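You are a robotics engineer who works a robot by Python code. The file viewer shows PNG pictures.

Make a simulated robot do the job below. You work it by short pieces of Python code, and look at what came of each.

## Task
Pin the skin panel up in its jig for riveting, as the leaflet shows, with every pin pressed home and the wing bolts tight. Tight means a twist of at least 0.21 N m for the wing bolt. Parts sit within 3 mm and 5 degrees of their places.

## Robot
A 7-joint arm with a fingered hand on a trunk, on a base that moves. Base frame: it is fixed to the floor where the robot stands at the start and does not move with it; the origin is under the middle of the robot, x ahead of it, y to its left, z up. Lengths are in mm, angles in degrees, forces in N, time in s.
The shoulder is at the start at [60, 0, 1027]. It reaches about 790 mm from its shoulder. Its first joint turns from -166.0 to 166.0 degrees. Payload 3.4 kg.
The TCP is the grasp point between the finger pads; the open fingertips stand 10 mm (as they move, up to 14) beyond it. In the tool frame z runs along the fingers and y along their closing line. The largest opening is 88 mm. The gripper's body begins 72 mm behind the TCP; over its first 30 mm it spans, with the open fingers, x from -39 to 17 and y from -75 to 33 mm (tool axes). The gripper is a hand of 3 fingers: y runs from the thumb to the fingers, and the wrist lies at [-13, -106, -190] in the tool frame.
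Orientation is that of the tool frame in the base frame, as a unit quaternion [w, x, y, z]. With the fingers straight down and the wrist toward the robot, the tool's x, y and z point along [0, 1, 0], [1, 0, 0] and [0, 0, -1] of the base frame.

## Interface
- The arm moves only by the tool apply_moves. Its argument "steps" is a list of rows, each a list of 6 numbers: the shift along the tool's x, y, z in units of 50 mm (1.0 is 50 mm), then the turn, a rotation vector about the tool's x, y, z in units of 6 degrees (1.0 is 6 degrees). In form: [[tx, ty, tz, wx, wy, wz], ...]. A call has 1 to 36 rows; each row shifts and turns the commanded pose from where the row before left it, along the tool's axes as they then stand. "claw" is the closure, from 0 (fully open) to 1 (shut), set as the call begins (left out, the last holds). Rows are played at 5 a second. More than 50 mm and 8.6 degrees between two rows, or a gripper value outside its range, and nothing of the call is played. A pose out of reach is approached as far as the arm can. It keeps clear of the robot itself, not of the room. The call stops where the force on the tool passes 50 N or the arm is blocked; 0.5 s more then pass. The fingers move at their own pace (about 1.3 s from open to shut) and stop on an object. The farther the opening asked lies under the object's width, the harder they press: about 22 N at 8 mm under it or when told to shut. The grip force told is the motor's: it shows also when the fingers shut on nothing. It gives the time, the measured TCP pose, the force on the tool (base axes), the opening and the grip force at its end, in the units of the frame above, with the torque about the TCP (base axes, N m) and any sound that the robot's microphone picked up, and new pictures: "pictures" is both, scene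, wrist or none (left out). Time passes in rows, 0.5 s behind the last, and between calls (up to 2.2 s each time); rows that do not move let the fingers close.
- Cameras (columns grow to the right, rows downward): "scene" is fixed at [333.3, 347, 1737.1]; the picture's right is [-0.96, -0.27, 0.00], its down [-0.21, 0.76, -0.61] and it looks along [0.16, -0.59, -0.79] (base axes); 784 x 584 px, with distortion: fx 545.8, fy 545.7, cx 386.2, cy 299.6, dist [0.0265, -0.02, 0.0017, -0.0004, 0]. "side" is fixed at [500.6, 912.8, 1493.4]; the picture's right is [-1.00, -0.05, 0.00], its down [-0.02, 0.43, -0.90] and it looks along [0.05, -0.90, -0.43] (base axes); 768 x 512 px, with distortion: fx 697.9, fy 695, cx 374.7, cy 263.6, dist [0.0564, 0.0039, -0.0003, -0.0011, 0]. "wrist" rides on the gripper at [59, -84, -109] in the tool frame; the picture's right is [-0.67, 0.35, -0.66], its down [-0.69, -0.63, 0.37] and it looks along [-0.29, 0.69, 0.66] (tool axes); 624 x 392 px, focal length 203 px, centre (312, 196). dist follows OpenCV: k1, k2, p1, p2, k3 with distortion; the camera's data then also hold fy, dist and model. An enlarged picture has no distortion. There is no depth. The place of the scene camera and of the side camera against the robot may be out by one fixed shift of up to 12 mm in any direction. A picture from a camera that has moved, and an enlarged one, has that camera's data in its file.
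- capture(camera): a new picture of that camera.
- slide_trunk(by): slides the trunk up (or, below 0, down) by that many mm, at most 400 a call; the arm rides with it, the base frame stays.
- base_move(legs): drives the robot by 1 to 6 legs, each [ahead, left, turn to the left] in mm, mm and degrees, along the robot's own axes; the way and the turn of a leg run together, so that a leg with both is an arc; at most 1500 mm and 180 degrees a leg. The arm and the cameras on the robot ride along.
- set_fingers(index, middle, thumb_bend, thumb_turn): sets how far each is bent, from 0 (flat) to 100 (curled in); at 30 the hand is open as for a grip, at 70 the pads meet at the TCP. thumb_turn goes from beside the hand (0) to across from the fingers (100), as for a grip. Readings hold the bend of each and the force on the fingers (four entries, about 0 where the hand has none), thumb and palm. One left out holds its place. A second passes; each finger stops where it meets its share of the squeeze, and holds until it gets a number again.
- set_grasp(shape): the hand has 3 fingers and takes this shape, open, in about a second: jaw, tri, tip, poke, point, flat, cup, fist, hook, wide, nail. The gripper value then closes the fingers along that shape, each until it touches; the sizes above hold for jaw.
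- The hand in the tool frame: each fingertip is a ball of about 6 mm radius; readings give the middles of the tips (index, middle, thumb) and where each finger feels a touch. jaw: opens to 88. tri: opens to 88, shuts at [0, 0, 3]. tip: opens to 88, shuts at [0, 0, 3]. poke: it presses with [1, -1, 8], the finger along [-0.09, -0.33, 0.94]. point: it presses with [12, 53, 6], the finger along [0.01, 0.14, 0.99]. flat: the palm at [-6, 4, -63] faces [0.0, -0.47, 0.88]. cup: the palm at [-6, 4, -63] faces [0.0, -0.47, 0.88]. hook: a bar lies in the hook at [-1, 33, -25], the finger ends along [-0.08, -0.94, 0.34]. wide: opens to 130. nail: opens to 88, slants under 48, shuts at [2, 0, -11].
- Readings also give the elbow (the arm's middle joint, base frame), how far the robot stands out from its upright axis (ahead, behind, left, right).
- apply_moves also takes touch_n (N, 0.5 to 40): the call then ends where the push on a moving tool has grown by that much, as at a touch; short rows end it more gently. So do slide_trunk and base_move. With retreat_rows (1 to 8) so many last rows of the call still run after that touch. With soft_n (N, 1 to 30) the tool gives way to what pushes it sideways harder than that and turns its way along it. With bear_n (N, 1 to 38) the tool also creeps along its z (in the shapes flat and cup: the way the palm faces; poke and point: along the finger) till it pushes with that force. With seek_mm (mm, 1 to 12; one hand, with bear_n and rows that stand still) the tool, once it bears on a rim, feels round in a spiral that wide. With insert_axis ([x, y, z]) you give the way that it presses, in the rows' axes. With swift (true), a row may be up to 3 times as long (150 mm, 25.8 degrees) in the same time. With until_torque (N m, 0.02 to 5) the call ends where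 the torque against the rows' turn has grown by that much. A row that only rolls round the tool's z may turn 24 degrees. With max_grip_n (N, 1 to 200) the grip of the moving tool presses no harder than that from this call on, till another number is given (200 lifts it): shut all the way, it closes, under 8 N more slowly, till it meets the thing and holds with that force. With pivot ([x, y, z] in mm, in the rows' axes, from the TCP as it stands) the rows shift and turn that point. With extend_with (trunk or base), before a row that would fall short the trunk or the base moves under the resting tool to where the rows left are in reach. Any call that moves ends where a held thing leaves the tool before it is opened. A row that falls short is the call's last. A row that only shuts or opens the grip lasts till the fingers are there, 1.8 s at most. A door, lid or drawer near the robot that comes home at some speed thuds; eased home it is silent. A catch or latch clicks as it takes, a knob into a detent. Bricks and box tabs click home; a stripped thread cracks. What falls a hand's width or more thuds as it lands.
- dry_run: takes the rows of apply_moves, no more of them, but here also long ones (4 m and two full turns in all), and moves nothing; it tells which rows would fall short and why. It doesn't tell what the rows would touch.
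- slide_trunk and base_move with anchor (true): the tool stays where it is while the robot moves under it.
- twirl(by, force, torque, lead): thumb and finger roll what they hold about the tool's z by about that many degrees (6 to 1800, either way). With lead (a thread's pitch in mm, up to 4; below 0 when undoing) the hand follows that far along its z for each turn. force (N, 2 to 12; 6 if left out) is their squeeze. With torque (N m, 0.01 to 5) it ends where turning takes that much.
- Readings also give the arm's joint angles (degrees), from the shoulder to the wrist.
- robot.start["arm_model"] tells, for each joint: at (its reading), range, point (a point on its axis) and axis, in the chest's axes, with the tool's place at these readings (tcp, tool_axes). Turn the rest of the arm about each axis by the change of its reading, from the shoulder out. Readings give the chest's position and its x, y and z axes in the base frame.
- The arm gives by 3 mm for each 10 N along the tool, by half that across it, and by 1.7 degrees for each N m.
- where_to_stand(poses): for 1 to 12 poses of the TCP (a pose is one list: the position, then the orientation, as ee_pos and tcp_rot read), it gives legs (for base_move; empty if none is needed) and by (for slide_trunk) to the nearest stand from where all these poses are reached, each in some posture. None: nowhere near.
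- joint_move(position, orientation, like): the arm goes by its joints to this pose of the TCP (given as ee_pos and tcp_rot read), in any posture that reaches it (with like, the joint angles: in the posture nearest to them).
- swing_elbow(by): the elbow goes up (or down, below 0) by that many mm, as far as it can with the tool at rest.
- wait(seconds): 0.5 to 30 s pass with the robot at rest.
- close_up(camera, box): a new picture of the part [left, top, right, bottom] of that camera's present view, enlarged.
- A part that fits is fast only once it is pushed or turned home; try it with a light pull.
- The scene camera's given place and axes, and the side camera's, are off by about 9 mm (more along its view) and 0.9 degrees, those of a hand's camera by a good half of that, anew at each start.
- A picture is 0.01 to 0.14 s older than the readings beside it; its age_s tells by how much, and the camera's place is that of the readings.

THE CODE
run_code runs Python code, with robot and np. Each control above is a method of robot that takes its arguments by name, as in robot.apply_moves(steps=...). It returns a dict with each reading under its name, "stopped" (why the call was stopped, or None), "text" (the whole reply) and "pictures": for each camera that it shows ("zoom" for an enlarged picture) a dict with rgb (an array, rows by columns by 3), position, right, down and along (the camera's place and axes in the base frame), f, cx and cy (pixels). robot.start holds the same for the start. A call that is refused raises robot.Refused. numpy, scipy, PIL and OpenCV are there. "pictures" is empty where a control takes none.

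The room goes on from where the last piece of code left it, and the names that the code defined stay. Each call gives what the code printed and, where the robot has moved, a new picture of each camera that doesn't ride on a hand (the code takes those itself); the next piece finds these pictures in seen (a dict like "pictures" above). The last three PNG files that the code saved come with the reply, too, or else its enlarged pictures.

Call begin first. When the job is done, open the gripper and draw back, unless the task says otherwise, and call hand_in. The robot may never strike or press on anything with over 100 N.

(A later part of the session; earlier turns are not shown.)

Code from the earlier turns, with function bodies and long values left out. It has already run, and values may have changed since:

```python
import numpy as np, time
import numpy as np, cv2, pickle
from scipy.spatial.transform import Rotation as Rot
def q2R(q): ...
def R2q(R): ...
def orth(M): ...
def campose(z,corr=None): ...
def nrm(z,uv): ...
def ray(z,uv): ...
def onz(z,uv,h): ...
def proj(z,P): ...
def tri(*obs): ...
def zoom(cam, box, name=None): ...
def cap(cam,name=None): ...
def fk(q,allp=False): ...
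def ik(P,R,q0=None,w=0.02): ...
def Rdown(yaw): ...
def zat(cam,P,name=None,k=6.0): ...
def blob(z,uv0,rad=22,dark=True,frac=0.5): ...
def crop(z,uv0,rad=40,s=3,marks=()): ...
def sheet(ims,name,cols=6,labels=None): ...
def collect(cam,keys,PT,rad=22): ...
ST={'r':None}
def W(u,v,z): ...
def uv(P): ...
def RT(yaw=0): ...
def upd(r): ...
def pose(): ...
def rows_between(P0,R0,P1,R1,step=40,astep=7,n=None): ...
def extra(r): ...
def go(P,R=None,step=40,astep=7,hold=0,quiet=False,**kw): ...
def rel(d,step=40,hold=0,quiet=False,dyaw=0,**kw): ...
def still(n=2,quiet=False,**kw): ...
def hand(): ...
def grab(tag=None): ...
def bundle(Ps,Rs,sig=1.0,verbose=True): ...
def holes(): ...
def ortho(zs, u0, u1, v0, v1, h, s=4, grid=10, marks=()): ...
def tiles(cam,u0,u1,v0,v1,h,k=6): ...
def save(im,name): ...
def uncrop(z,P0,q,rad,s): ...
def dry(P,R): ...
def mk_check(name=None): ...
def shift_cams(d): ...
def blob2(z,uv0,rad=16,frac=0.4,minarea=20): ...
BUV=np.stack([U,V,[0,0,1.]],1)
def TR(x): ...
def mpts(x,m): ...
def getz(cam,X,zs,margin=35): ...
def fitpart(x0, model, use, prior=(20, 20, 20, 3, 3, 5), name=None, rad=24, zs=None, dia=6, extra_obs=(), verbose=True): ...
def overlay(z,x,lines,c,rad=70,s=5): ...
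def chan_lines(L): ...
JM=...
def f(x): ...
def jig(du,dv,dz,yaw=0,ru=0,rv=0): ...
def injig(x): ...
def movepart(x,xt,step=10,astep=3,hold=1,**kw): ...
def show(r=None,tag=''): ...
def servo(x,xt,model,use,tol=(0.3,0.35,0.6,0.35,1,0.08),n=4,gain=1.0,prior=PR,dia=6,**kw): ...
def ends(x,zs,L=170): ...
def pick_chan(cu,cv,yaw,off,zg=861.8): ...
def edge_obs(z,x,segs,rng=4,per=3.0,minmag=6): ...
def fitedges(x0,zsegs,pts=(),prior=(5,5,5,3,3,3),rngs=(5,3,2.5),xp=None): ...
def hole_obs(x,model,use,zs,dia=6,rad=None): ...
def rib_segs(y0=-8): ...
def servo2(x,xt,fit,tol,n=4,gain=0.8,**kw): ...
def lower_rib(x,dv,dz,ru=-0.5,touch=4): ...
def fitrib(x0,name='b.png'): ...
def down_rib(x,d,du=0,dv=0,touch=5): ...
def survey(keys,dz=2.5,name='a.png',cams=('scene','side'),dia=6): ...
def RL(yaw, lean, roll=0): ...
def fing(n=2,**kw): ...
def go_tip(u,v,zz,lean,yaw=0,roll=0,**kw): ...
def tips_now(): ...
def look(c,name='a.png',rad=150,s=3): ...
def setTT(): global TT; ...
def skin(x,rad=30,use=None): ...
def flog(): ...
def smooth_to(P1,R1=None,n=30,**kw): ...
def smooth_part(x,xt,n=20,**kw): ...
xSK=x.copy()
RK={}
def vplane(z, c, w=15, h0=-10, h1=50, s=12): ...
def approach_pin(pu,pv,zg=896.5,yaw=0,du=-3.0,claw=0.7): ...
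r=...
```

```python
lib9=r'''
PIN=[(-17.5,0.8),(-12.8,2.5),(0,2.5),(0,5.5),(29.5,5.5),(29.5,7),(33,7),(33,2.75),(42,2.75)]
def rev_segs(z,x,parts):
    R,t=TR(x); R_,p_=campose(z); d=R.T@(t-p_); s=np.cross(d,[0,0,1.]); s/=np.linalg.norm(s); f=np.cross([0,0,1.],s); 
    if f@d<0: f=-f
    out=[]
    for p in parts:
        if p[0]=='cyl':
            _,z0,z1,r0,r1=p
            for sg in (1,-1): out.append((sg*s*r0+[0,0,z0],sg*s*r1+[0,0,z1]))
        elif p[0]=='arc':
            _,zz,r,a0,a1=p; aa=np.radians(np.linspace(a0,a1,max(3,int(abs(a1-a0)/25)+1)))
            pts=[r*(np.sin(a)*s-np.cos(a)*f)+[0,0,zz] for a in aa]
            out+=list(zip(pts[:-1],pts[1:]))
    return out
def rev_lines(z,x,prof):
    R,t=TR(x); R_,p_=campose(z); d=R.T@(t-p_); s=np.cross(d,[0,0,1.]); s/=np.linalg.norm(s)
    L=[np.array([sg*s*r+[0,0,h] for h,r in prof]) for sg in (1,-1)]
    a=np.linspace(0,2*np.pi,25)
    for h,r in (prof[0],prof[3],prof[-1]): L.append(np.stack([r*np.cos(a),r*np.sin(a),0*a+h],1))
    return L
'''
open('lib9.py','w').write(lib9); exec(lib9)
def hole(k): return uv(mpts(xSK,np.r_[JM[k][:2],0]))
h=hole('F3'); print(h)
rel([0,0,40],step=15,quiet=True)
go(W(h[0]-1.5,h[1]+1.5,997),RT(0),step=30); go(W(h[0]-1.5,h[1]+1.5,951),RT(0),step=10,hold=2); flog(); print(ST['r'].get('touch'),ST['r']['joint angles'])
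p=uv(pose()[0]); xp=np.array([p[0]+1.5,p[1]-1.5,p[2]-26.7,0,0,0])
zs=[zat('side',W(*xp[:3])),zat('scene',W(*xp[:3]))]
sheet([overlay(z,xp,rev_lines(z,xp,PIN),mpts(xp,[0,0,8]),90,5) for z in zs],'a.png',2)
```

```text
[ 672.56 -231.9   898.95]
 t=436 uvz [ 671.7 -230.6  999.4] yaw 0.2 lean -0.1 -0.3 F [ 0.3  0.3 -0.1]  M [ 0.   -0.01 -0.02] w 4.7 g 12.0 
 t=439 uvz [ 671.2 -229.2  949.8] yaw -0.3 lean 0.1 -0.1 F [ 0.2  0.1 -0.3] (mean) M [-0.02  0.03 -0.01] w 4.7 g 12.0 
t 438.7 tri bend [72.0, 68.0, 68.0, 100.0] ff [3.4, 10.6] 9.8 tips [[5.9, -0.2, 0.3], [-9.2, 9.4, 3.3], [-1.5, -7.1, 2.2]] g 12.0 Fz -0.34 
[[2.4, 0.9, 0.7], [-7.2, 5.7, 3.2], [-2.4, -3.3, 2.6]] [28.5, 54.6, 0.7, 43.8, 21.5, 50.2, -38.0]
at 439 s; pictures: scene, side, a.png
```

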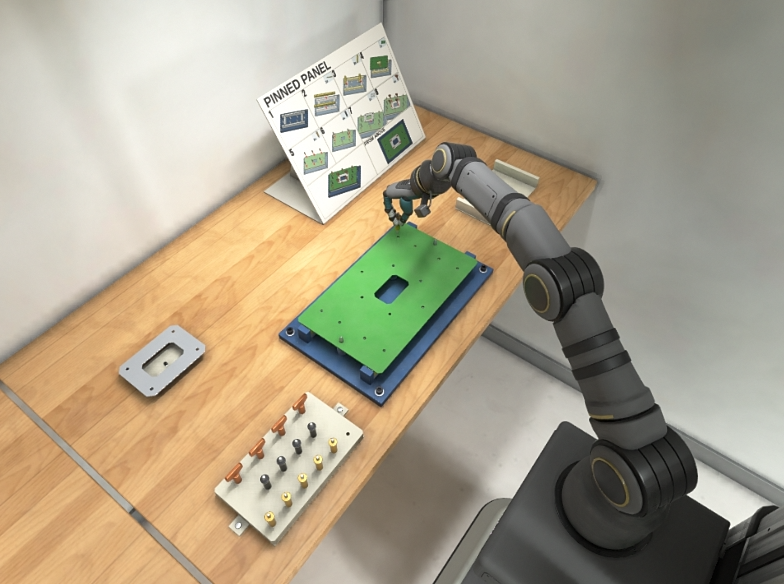

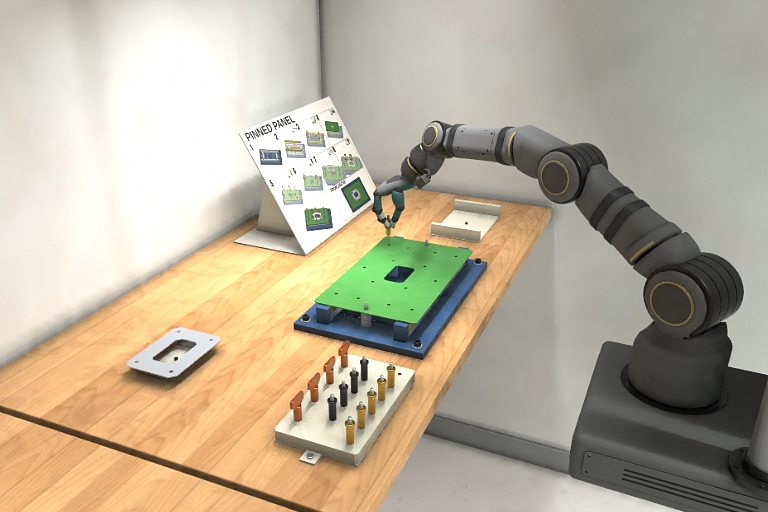

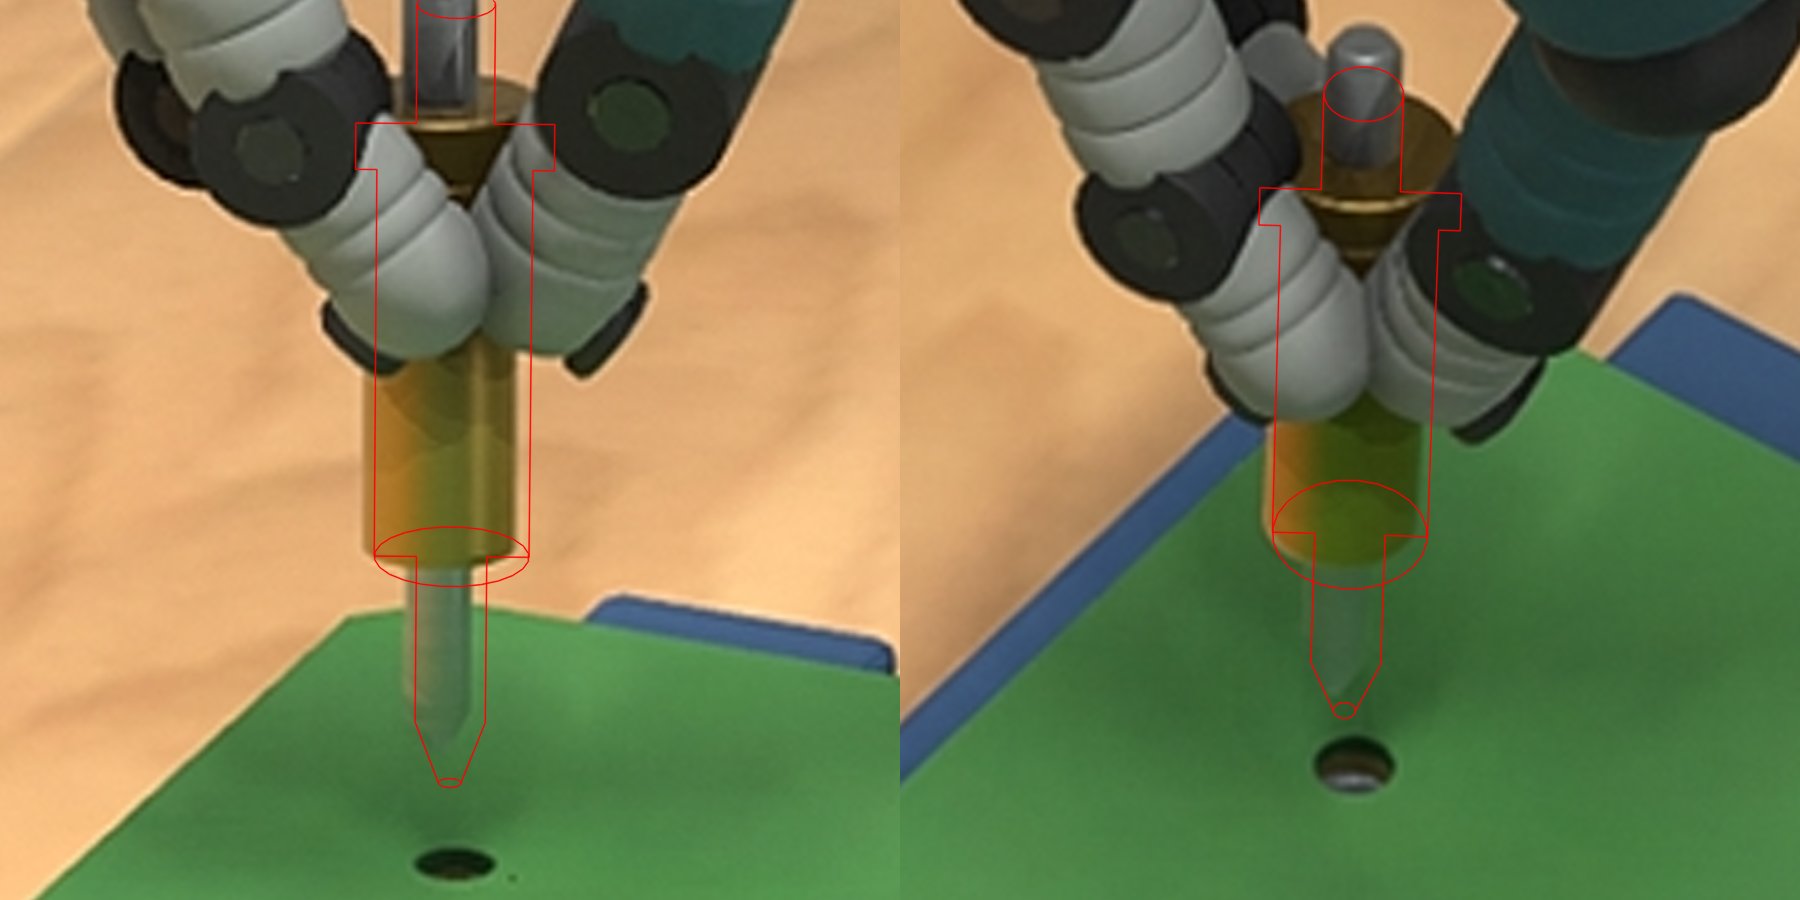

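```python
lib10=r'''
PIN=[(-16,0.8),(-12,2.4),(0,2.4),(0,5.5),(29.5,5.5),(29.5,7),(33,7),(33,2.7),(42,2.7)]
def pin_parts(cam,shank=True,top=True):
    p=[('cyl',0.8,13 if cam=='side' else 9,5.5,5.5),('arc',0.15,5.45,-75,75)]
    if shank: p+=[('cyl',-11.5,-4 if cam=='side' else -7,2.4,2.4),('cyl',-15.5,-12.5,1.0,2.2)]
    if top: p+=[('cyl',35,40.5,2.7,2.7),('arc',41.6,2.15,115,245),('arc',32.9,6.95,125,235)]
    return p
def gradimg(z):
    if 'gx' not in z:
        im=cv2.GaussianBlur(z['rgb'].astype(np.float32),(0,0),1.0)
        z['gx']=cv2.Sobel(im,cv2.CV_32F,1,0,ksize=3)/8; z['gy']=cv2.Sobel(im,cv2.CV_32F,0,1,ksize=3)/8
    return z['gx'],z['gy']
def seg_samples(segs,per=0.8):
    M=[];D=[]
    for a,b in segs:
        a,b=np.array(a,float),np.array(b,float); n=max(1,int(np.linalg.norm(b-a)/per))
        for t in (np.arange(n)+.5)/n: M.append(a+(b-a)*t); D.append((b-a)/np.linalg.norm(b-a))
    return np.array(M),np.array(D)
def fitrev(x0,zs,partsf,sig=(2.5,2.5,1.5,6,6),n=1500,seed=0):
    from scipy.optimize import minimize
    x0=np.array(x0,float); S=[]; sig=np.array(sig,float)
    for z in zs:
        M,D=seg_samples(rev_segs(z,x0,partsf(z['cam']))); q=proj(z,mpts(x0,M)); d=proj(z,mpts(x0,M+D*0.1))-q; d/=np.linalg.norm(d,axis=1)[:,None]
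        gx,gy=gradimg(z); R_,p_=campose(z); S.append((z,M,np.stack([-d[:,1],d[:,0]],1),gx,gy,R_,p_))
    def score(Y):
        Y=np.atleast_2d(Y); Rm=BUV@Rot.from_euler('xyz',np.c_[Y[:,3:5],np.full(len(Y),x0[5])],degrees=True).as_matrix(); t=Y[:,:3]@BUV.T; tot=0
        for z,M,nn,gx,gy,R_,p_ in S:
            c=(np.einsum('nij,mj->nmi',Rm,M)+t[:,None]-p_)@R_
            qx=(c[...,0]/c[...,2]*z['f']+z['cx']).astype(np.float32); qy=(c[...,1]/c[...,2]*z['f']+z['cy']).astype(np.float32)
            g=cv2.remap(gx,qx,qy,cv2.INTER_CUBIC)*nn[None,:,0,None]+cv2.remap(gy,qx,qy,cv2.INTER_CUBIC)*nn[None,:,1,None]
            m=np.linalg.norm(g,axis=2); tot=tot+np.log1p(m/4).mean(1)
        return tot/len(S)-0.01*(((Y-x0[:5])/sig)**2).sum(1)
    rs=np.random.RandomState(seed); Y=x0[:5]+rs.randn(n*8,5)*sig*0.8; sc=np.concatenate([score(Y[i:i+3000]) for i in range(0,len(Y),3000)])
    for s_ in (0.3,0.18,0.1,0.05,0.025):
        top=Y[np.argsort(-sc)[:40]]; Y=np.r_[top,top[rs.randint(0,40,n*2)]+rs.randn(n*2,5)*sig*s_]; sc=score(Y)
    top=np.argsort(-sc)[:20]
    return np.r_[Y[top].mean(0),x0[5]],sc[top[0]]
def fitpin(x0,name='a.png',zs=None,partsf=pin_parts,prof=None,sig=(2.5,2.5,1.5,6,6),hc=13):
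    c=mpts(x0,[0,0,hc]); zs=zs or [zat('side',c),zat('scene',c)]
    x,s=fitrev(x0,zs,partsf,sig)
    if name: sheet([overlay(z,x,rev_lines(z,x,prof or PIN),mpts(x,[0,0,hc-2]),112,4) for z in zs],name,2)
    return x,s,zs
'''
open('lib10.py','w').write(lib10); exec(lib10)
t=time.time(); x,s,zs=fitpin(xp,zs=zs); print(x,s,time.time()-t,'tip',uv(mpts(x,[0,0,-16]))-h)
for sd_ in (1,2): print(fitrev(xp,zs,pin_parts,seed=sd_))
```

```text
[ 673.77 -230.82  923.65    5.9     2.63    0.  ] 1.7513982993298627 3.123243570327759 tip [0.48 2.73 8.8 ]
(array([ 673.76, -230.79,  923.63,    6.01,    2.68,    0.  ]), np.float64(1.7512331359998854))
(array([ 673.81, -230.9 ,  923.59,    5.84,    2.6 ,    0.  ]), np.float64(1.7513998841135183))
at 439 s; pictures: a.png
```

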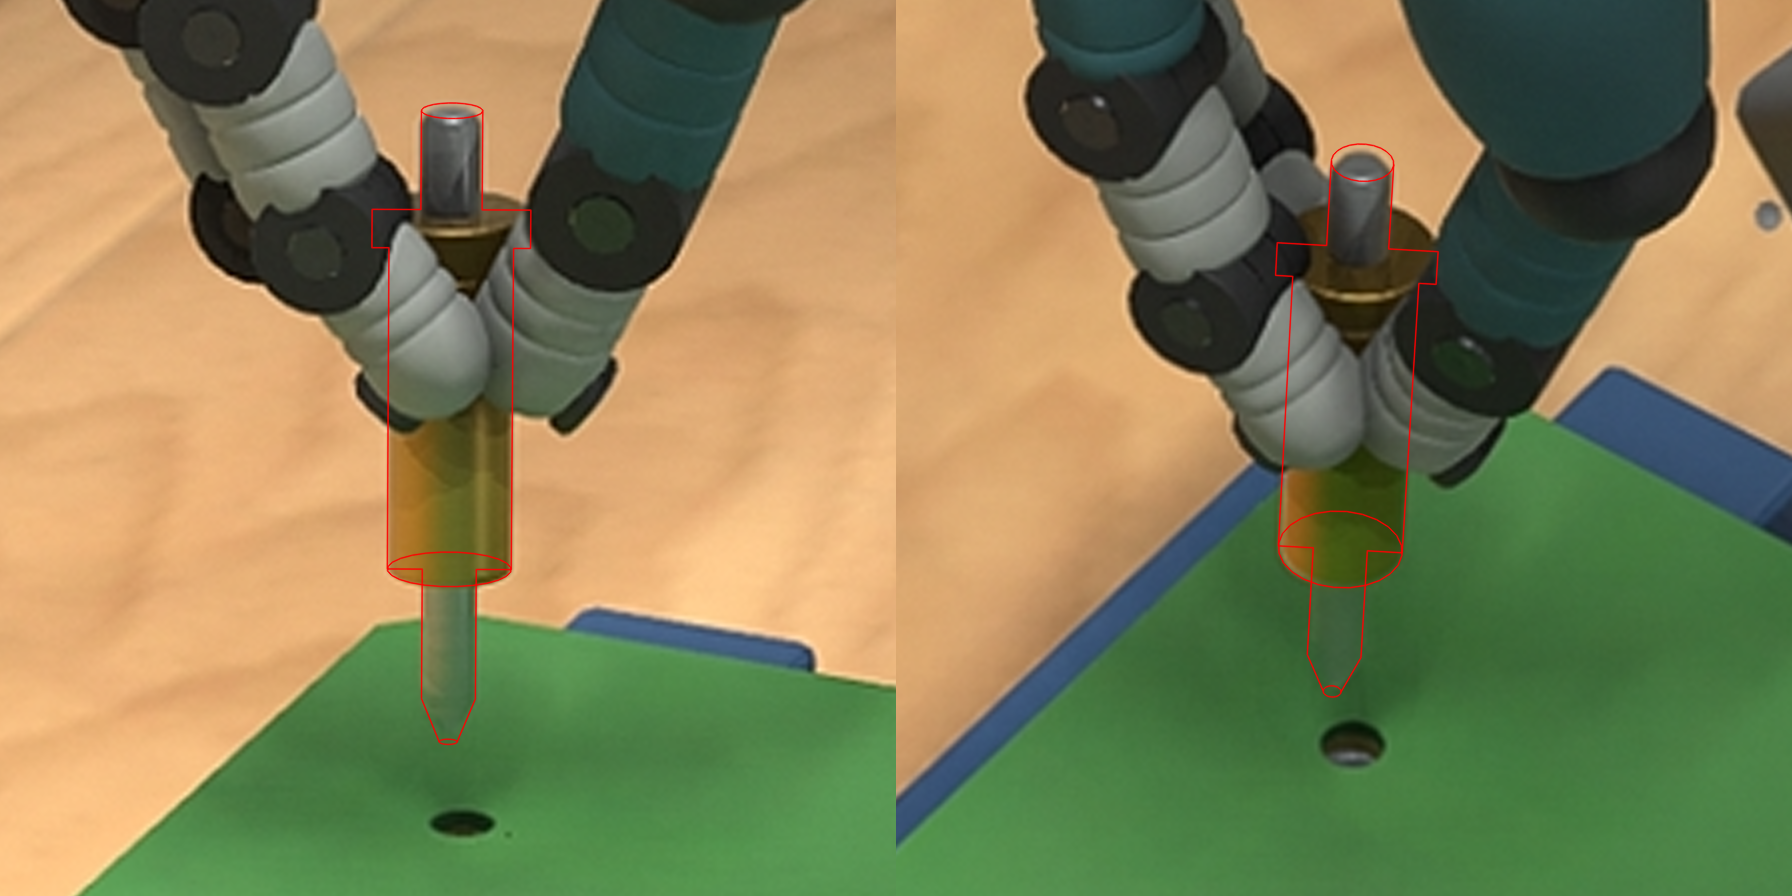

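```python
for k in ['g1','g2','g3','g4','g5','k0','k1','k2','k3']:
    xr,s,_=fitpin([RK[k][0],RK[k][1],870,0,0,0],name=None,partsf=lambda c:pin_parts(c,shank=False),sig=(1,1,1,3,3)); print(k,xr.round(2),round(s,2))
def tip_err(x,h): return uv(mpts(x,[0,0,-16]))-h
def pin_servo(x,h,gap=3.0,n=3,tol=0.5,tilt_tol=1.5,**kw):
    xt=np.array([h[0],h[1],h[2]+16+gap,0,0,0])
    for i in range(n):
        r=movepart(x,xt,quiet=True,step=5,astep=2); x,s,zs=fitpin(xt,**kw); te=tip_err(x,h)
        print('tip err',te.round(2),'tilt',x[3:5].round(1),'score %.2f'%s,r['stopped'] or '')
        if r['stopped'] or (np.hypot(*te[:2])<tol and np.hypot(*x[3:5])<tilt_tol): break
    return x
x=pin_servo(x,h); flog()
```

```text
g1 [481.19 209.   869.82   0.75   0.5    0.  ] 2.1
g2 [480.99 245.11 870.27  -0.08  -0.28   0.  ] 2.04
g3 [480.83 281.23 870.36  -0.05  -0.23   0.  ] 2.02
g4 [480.77 317.2  870.25  -0.03  -0.29   0.  ] 2.01
g5 [480.68 353.24 870.35   0.03  -0.35   0.  ] 2.01
k0 [526.36 209.1  869.85   0.8    0.48   0.  ] 2.33
k1 [526.26 245.08 869.99   0.56   0.22   0.  ] 2.26
k2 [526.03 281.29 870.2    0.62   0.37   0.  ] 2.21
k3 [525.95 317.31 870.16   0.68   0.41   0.  ] 2.2
tip err [0.25 3.09 3.08] tilt [ 1.5 -0.9] score 1.74 
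tip err [-0.23  0.62  2.73] tilt [-0.3  0.5] score 1.75 
tip err [-0.15 -0.45  3.28] tilt [-0.2  0.2] score 1.75 
t 441.1 tri bend [72.0, 67.0, 68.0, 100.0] ff [4.5, 8.7] 6.1 tips [[6.4, 0.3, 2.1], [-7.7, 9.4, 3.1], [-0.9, -8.2, 1.6]] g 8.6 Fz 0.7
at 441 s; pictures: scene, side, a.png
```

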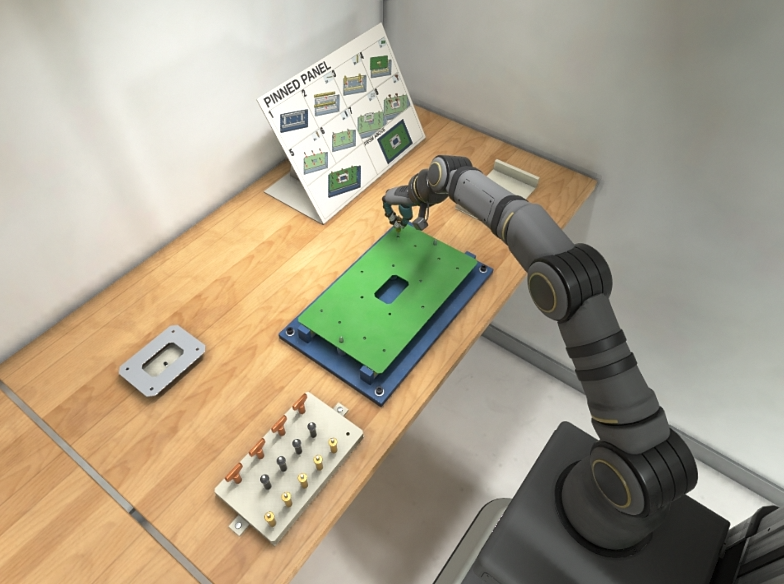

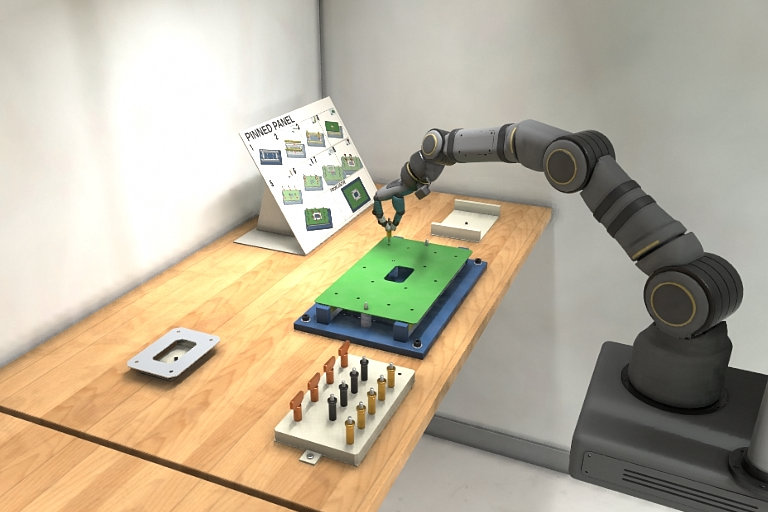

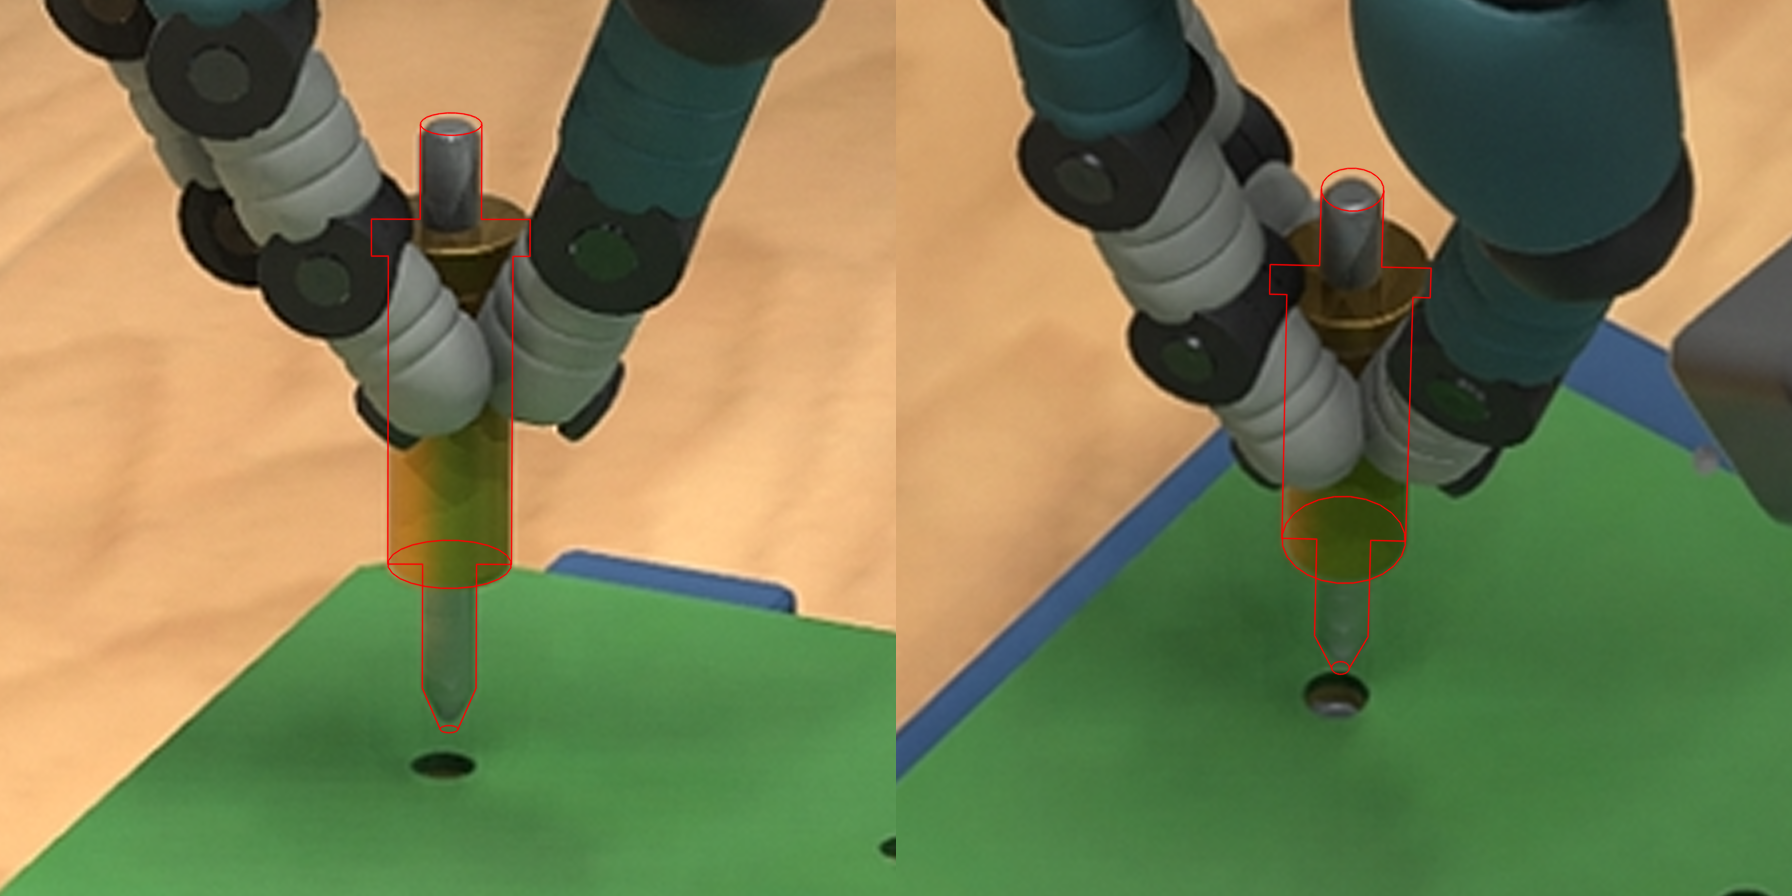

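```python
z0=pose()[0][2]
r=rel([0.3,0.4,-20],step=1.5,touch_n=4); flog()
xg=x.copy(); xg[2]+=pose()[0][2]-z0
x,s,zs=fitpin(xg,partsf=lambda c:pin_parts(c,shank=False)); print(x,x[:3]-h,s); print(r['text'])
```

```text
t=444 uvz [ 669.1 -228.8  933.4] yaw 0.0 lean 2.0 -6.8 F [-0.2 -0.3  0.6]  M [-0.02  0.02 -0.03] w 3.8 g 11.7 STOP:stopped in row 11: the force on the tool changed by as much as was asked; the commanded pose now lies on the row's line, as far along as the tool got
t 443.7 tri bend [72.0, 69.0, 68.0, 100.0] ff [5.8, 10.8] 9.8 tips [[6.4, 0.3, 2.1], [-8.2, 8.0, 2.7], [-1.5, -7.0, 1.4]] g 11.7 Fz 0.6 stopped in row 11: the force on the tool changed by as much as was asked; the commanded pose now lies on the row's line, as far along as the tool got
[ 672.8  -231.9   908.61    1.2    -0.31    0.  ] [0.24 0.   9.66] 1.7902678719075775
clock: 443.7
ee_pos: [541.1, -455.3, 933.4]
tcp_rot: [0.048, 0.824, 0.563, -0.039]
ft_force: [-0.3, -0.2, 0.6]
moment: [-0.01, 0.02, -0.03]
grip_width: 3.8
grasp_force: 11.7
shape: tri
bend: [72.0, 69.0, 68.0, 100.0]
finger forces: [5.8, 10.8, 0.0, 0.2, 9.8, 0.0]
fingertips: [[6.4, 0.3, 2.1], [-8.2, 8.0, 2.7], [-1.5, -7.0, 1.4]]
touch: [[3.3, 1.0, 3.0], [-8.2, 5.7, 3.4], [-0.8, -2.5, 2.0]]
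joint angles: [26.6, 49.0, 0.0, 57.0, 19.7, 37.8, -41.4]
elbow: [235.8, -170.2, 1172.9]
joints allow a turn about the tool's z of: [80.0, -20.0]
trunk travel left (down, up): [-501.0, 89.0]
robot x, y, heading: [33.2, 10.8, -21.9]
stands out: [686.0, 262.0, 271.0, 292.0]
chest position: [36.0, 11.9, 1026.6]
chest axes: [[0.9273, -0.3743, 0.0], [0.3743, 0.9273, -0.0001], [0.0, 0.0001, 1.0]]
stopped in row 11: the force on the tool changed by as much as was asked; the commanded pose now lies on the row's line, as far along as the tool got
at 444 s; pictures: scene, side, a.png
```

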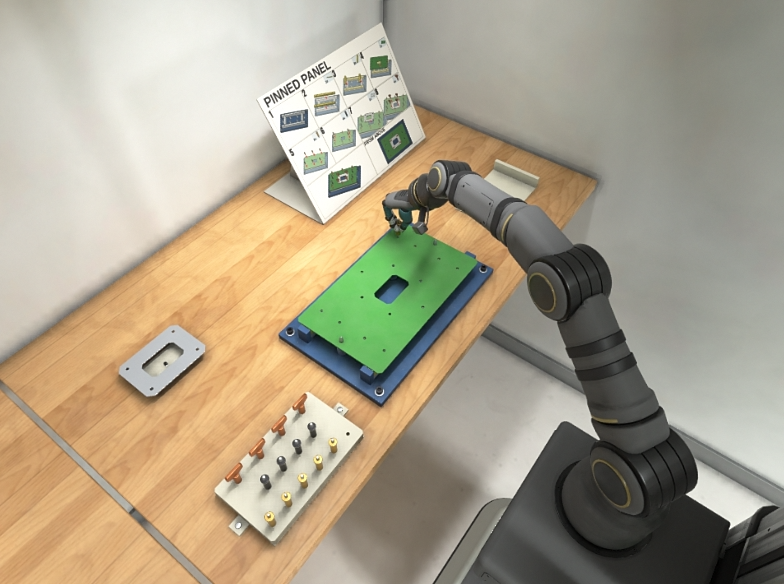

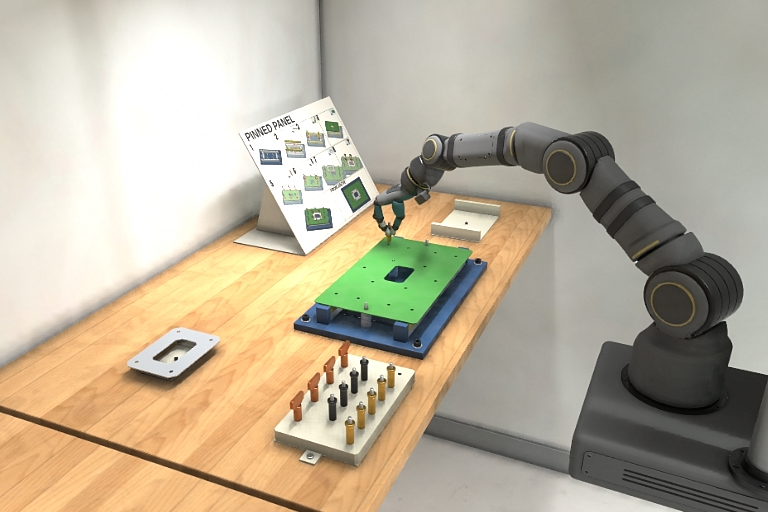

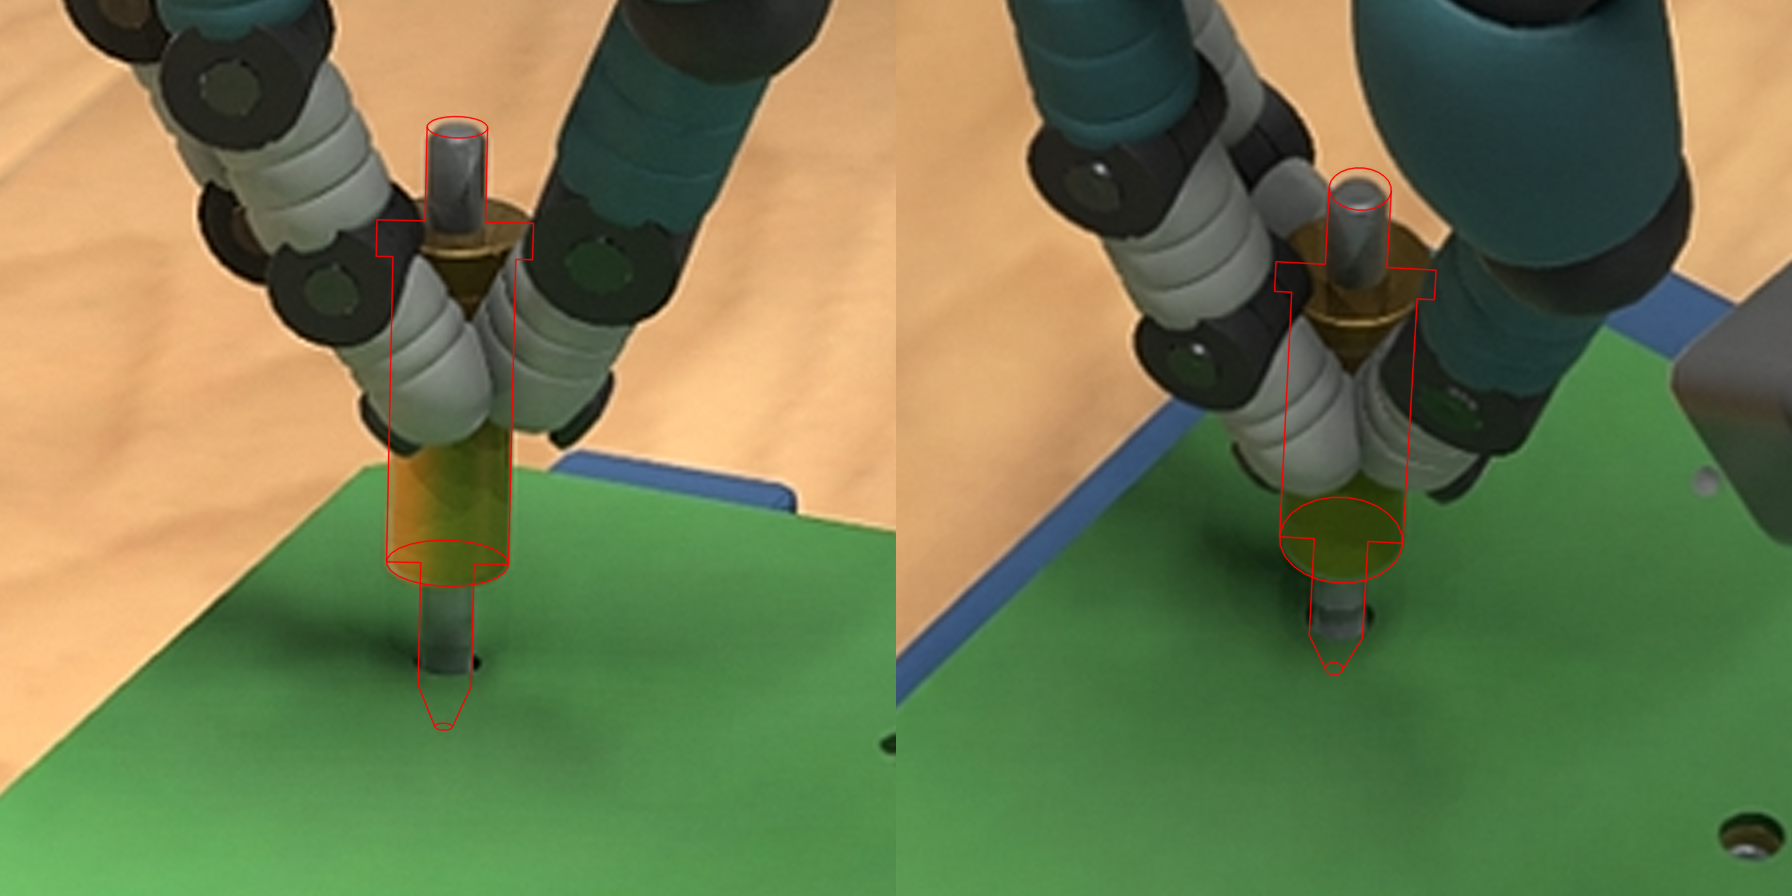

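```python
show(); hand()
r=still(8,bear_n=9); print(r['text'])
x,s,zs=fitpin(x+np.array([0,0,uv(pose()[0])[2]-933.4,0,0,0]),partsf=lambda c:pin_parts(c,shank=False),sig=(1.5,1.5,3,4,4))
print(x.round(2),s,'above skin',x[2]-h[2])
```

```text
t=444 uvz [ 669.1 -228.8  933.4] yaw 0.0 lean 2.0 -6.8 F [-0.2 -0.3  0.6]  M [-0.02  0.02 -0.03] w 3.8 g 11.7 STOP:stopped in row 11: the force on the tool changed by as much as was asked; the commanded pose now lies on the row's line, as far along as the tool got
shape tri bend [72.0, 69.0, 68.0, 100.0] ff [5.8, 10.8, 0.0, 0.2, 9.8, 0.0] tips [[6.4, 0.3, 2.1], [-8.2, 8.0, 2.7], [-1.5, -7.0, 1.4]] q [26.6, 49.0, 0.0, 57.0, 19.7, 37.8, -41.4]
 t=446 uvz [ 668.5 -229.7  928.9] yaw 0.0 lean 2.2 -6.8 F [-0.2  1.3  4.6] (mean) M [ 0.02 -0.   -0.02] w 3.8 g 11.8 
clock: 445.5
ee_pos: [540.2, -455.9, 928.9]
tcp_rot: [0.049, 0.824, 0.563, -0.038]
ft_force: [1.2, 2.1, 8.0]
mean force: [0.26, 1.31, 4.64]
moment: [0.02, -0.01, -0.02]
grip_width: 3.8
grasp_force: 11.8
shape: tri
bend: [72.0, 69.0, 68.0, 100.0]
finger forces: [8.2, 11.4, 0.1, 0.0, 10.6, 0.0]
fingertips: [[6.4, 0.3, 2.1], [-8.2, 8.0, 2.7], [-1.5, -7.0, 1.4]]
touch: [[2.9, 0.5, 5.6], [-7.2, 5.4, 2.8], [-2.0, -3.1, 1.1]]
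joint angles: [26.9, 49.6, 0.4, 57.1, 20.0, 37.0, -41.9]
elbow: [234.9, -179.4, 1170.2]
joints allow a turn about the tool's z of: [80.0, -20.0]
trunk travel left (down, up): [-501.0, 89.0]
robot x, y, heading: [33.2, 10.8, -21.9]
stands out: [686.0, 262.0, 271.0, 293.0]
chest position: [36.0, 12.9, 1026.0]
chest axes: [[0.9273, -0.3743, 0.0007], [0.3743, 0.9273, -0.0006], [-0.0005, 0.0008, 1.0]]
[ 672.98 -232.31  904.51    3.45    0.09    0.  ] 1.6960747431538177 above skin 5.563471037555246
at 446 s; pictures: scene, side, a.png
```

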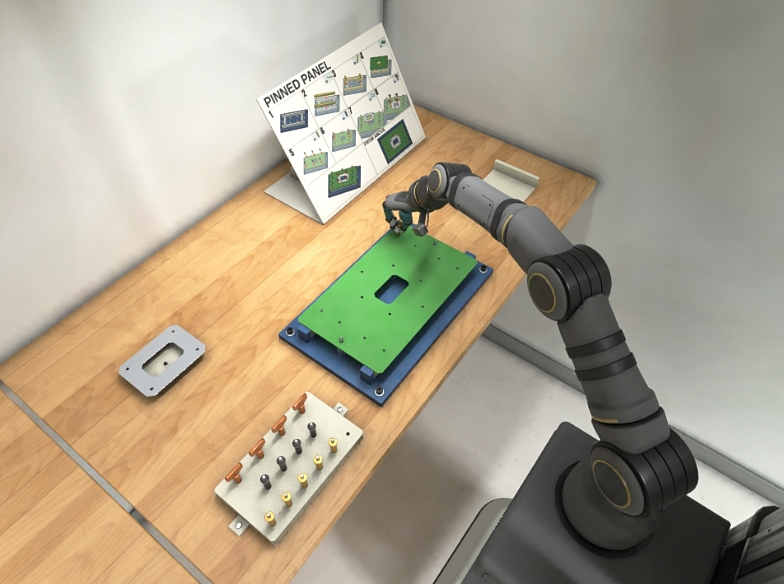

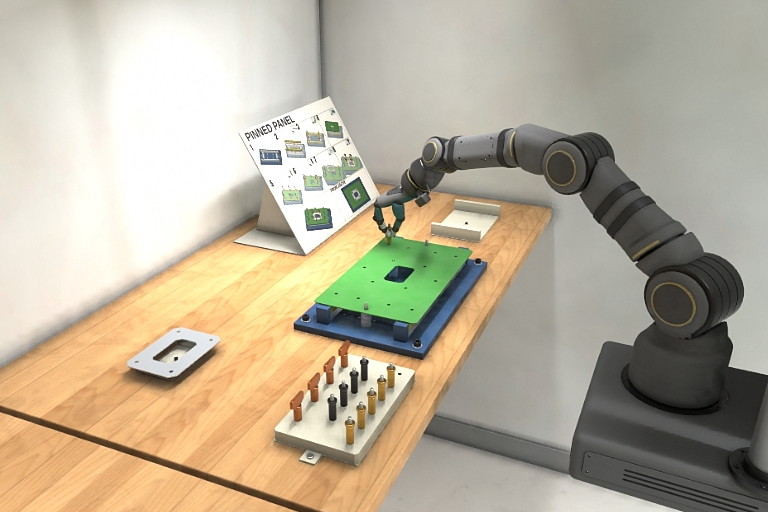

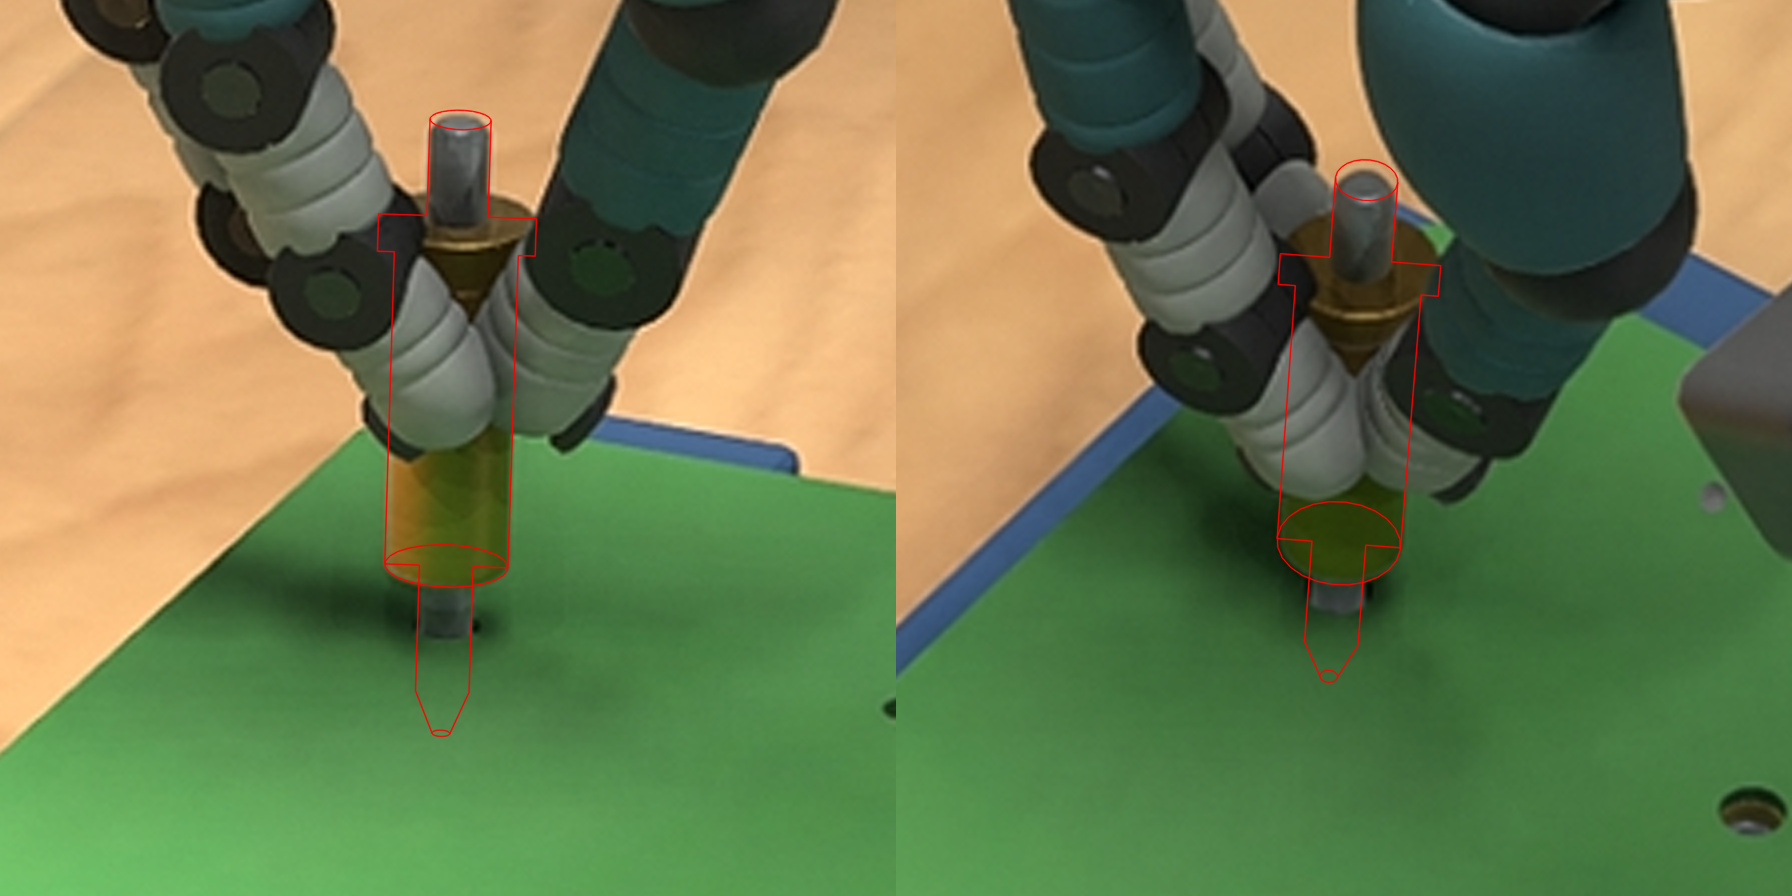

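```python
for i in range(5):
    r=rel([0,0.3 if i<2 else 0,-1.5],step=1,hold=2,touch_n=12)
    print('   ff',r['finger forces'],r['bend'])
    if uv(r['mean force'] if r.get('mean force') is not None else r['ft_force'])[2]>14: break
x,s,zs=fitpin(np.array([672.7,-232,900,2,0,0]),partsf=lambda c:pin_parts(c,shank=False),sig=(1.5,1.5,3,4,4))
print(x.round(2),s,'above skin',x[2]-h[2])
```

```text
t=446 uvz [ 670.6 -229.8  928.1] yaw 0.0 lean 2.3 -6.8 F [0.1 1.4 8.3] (mean) M [ 0.03 -0.01  0.01] w 4.6 g 12.1 
   ff [9.2, 12.4, 0.0, 0.0, 10.8, 0.0] [72.0, 69.0, 68.0, 100.0]
 t=448 uvz [ 670.9 -229.4  927.6] yaw 0.0 lean 2.4 -6.9 F [-0.2  1.6  9.5] (mean) M [-0.01 -0.01  0.01] w 4.7 g 12.0 
   ff [8.8, 12.3, 0.0, 0.0, 11.3, 0.0] [72.0, 69.0, 68.0, 100.0]
 t=448 uvz [ 669.3 -229.3  927.1] yaw 0.1 lean 2.3 -7.0 F [ 0.1  0.6 10.9] (mean) M [-0.01 -0.04 -0.01] w 4.8 g 12.2 
   ff [8.3, 12.6, 0.0, 0.0, 11.4, 0.0] [72.0, 69.0, 68.0, 100.0]
 t=450 uvz [ 669.7 -229.4  926.8] yaw 0.1 lean 2.4 -6.9 F [-0.7  1.  11.2] (mean) M [ 0.01 -0.02 -0.01] w 4.8 g 12.3 
   ff [8.5, 12.5, 0.0, 0.0, 11.5, 0.0] [72.0, 69.0, 68.0, 100.0]
 t=450 uvz [ 670.2 -230.4  925.5] yaw 0.0 lean 2.4 -6.9 F [-0.3  2.  12.8] (mean) M [ 0.01 -0.03  0.  ] w 5.2 g 11.8 
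   ff [8.5, 12.8, 0.0, 0.0, 11.7, 0.0] [72.0, 69.0, 68.0, 100.0]
[ 673.23 -232.48  902.57    3.01    0.63    0.  ] 1.6507155514509475 above skin 3.622681168281474
at 451 s; pictures: scene, side, a.png
```

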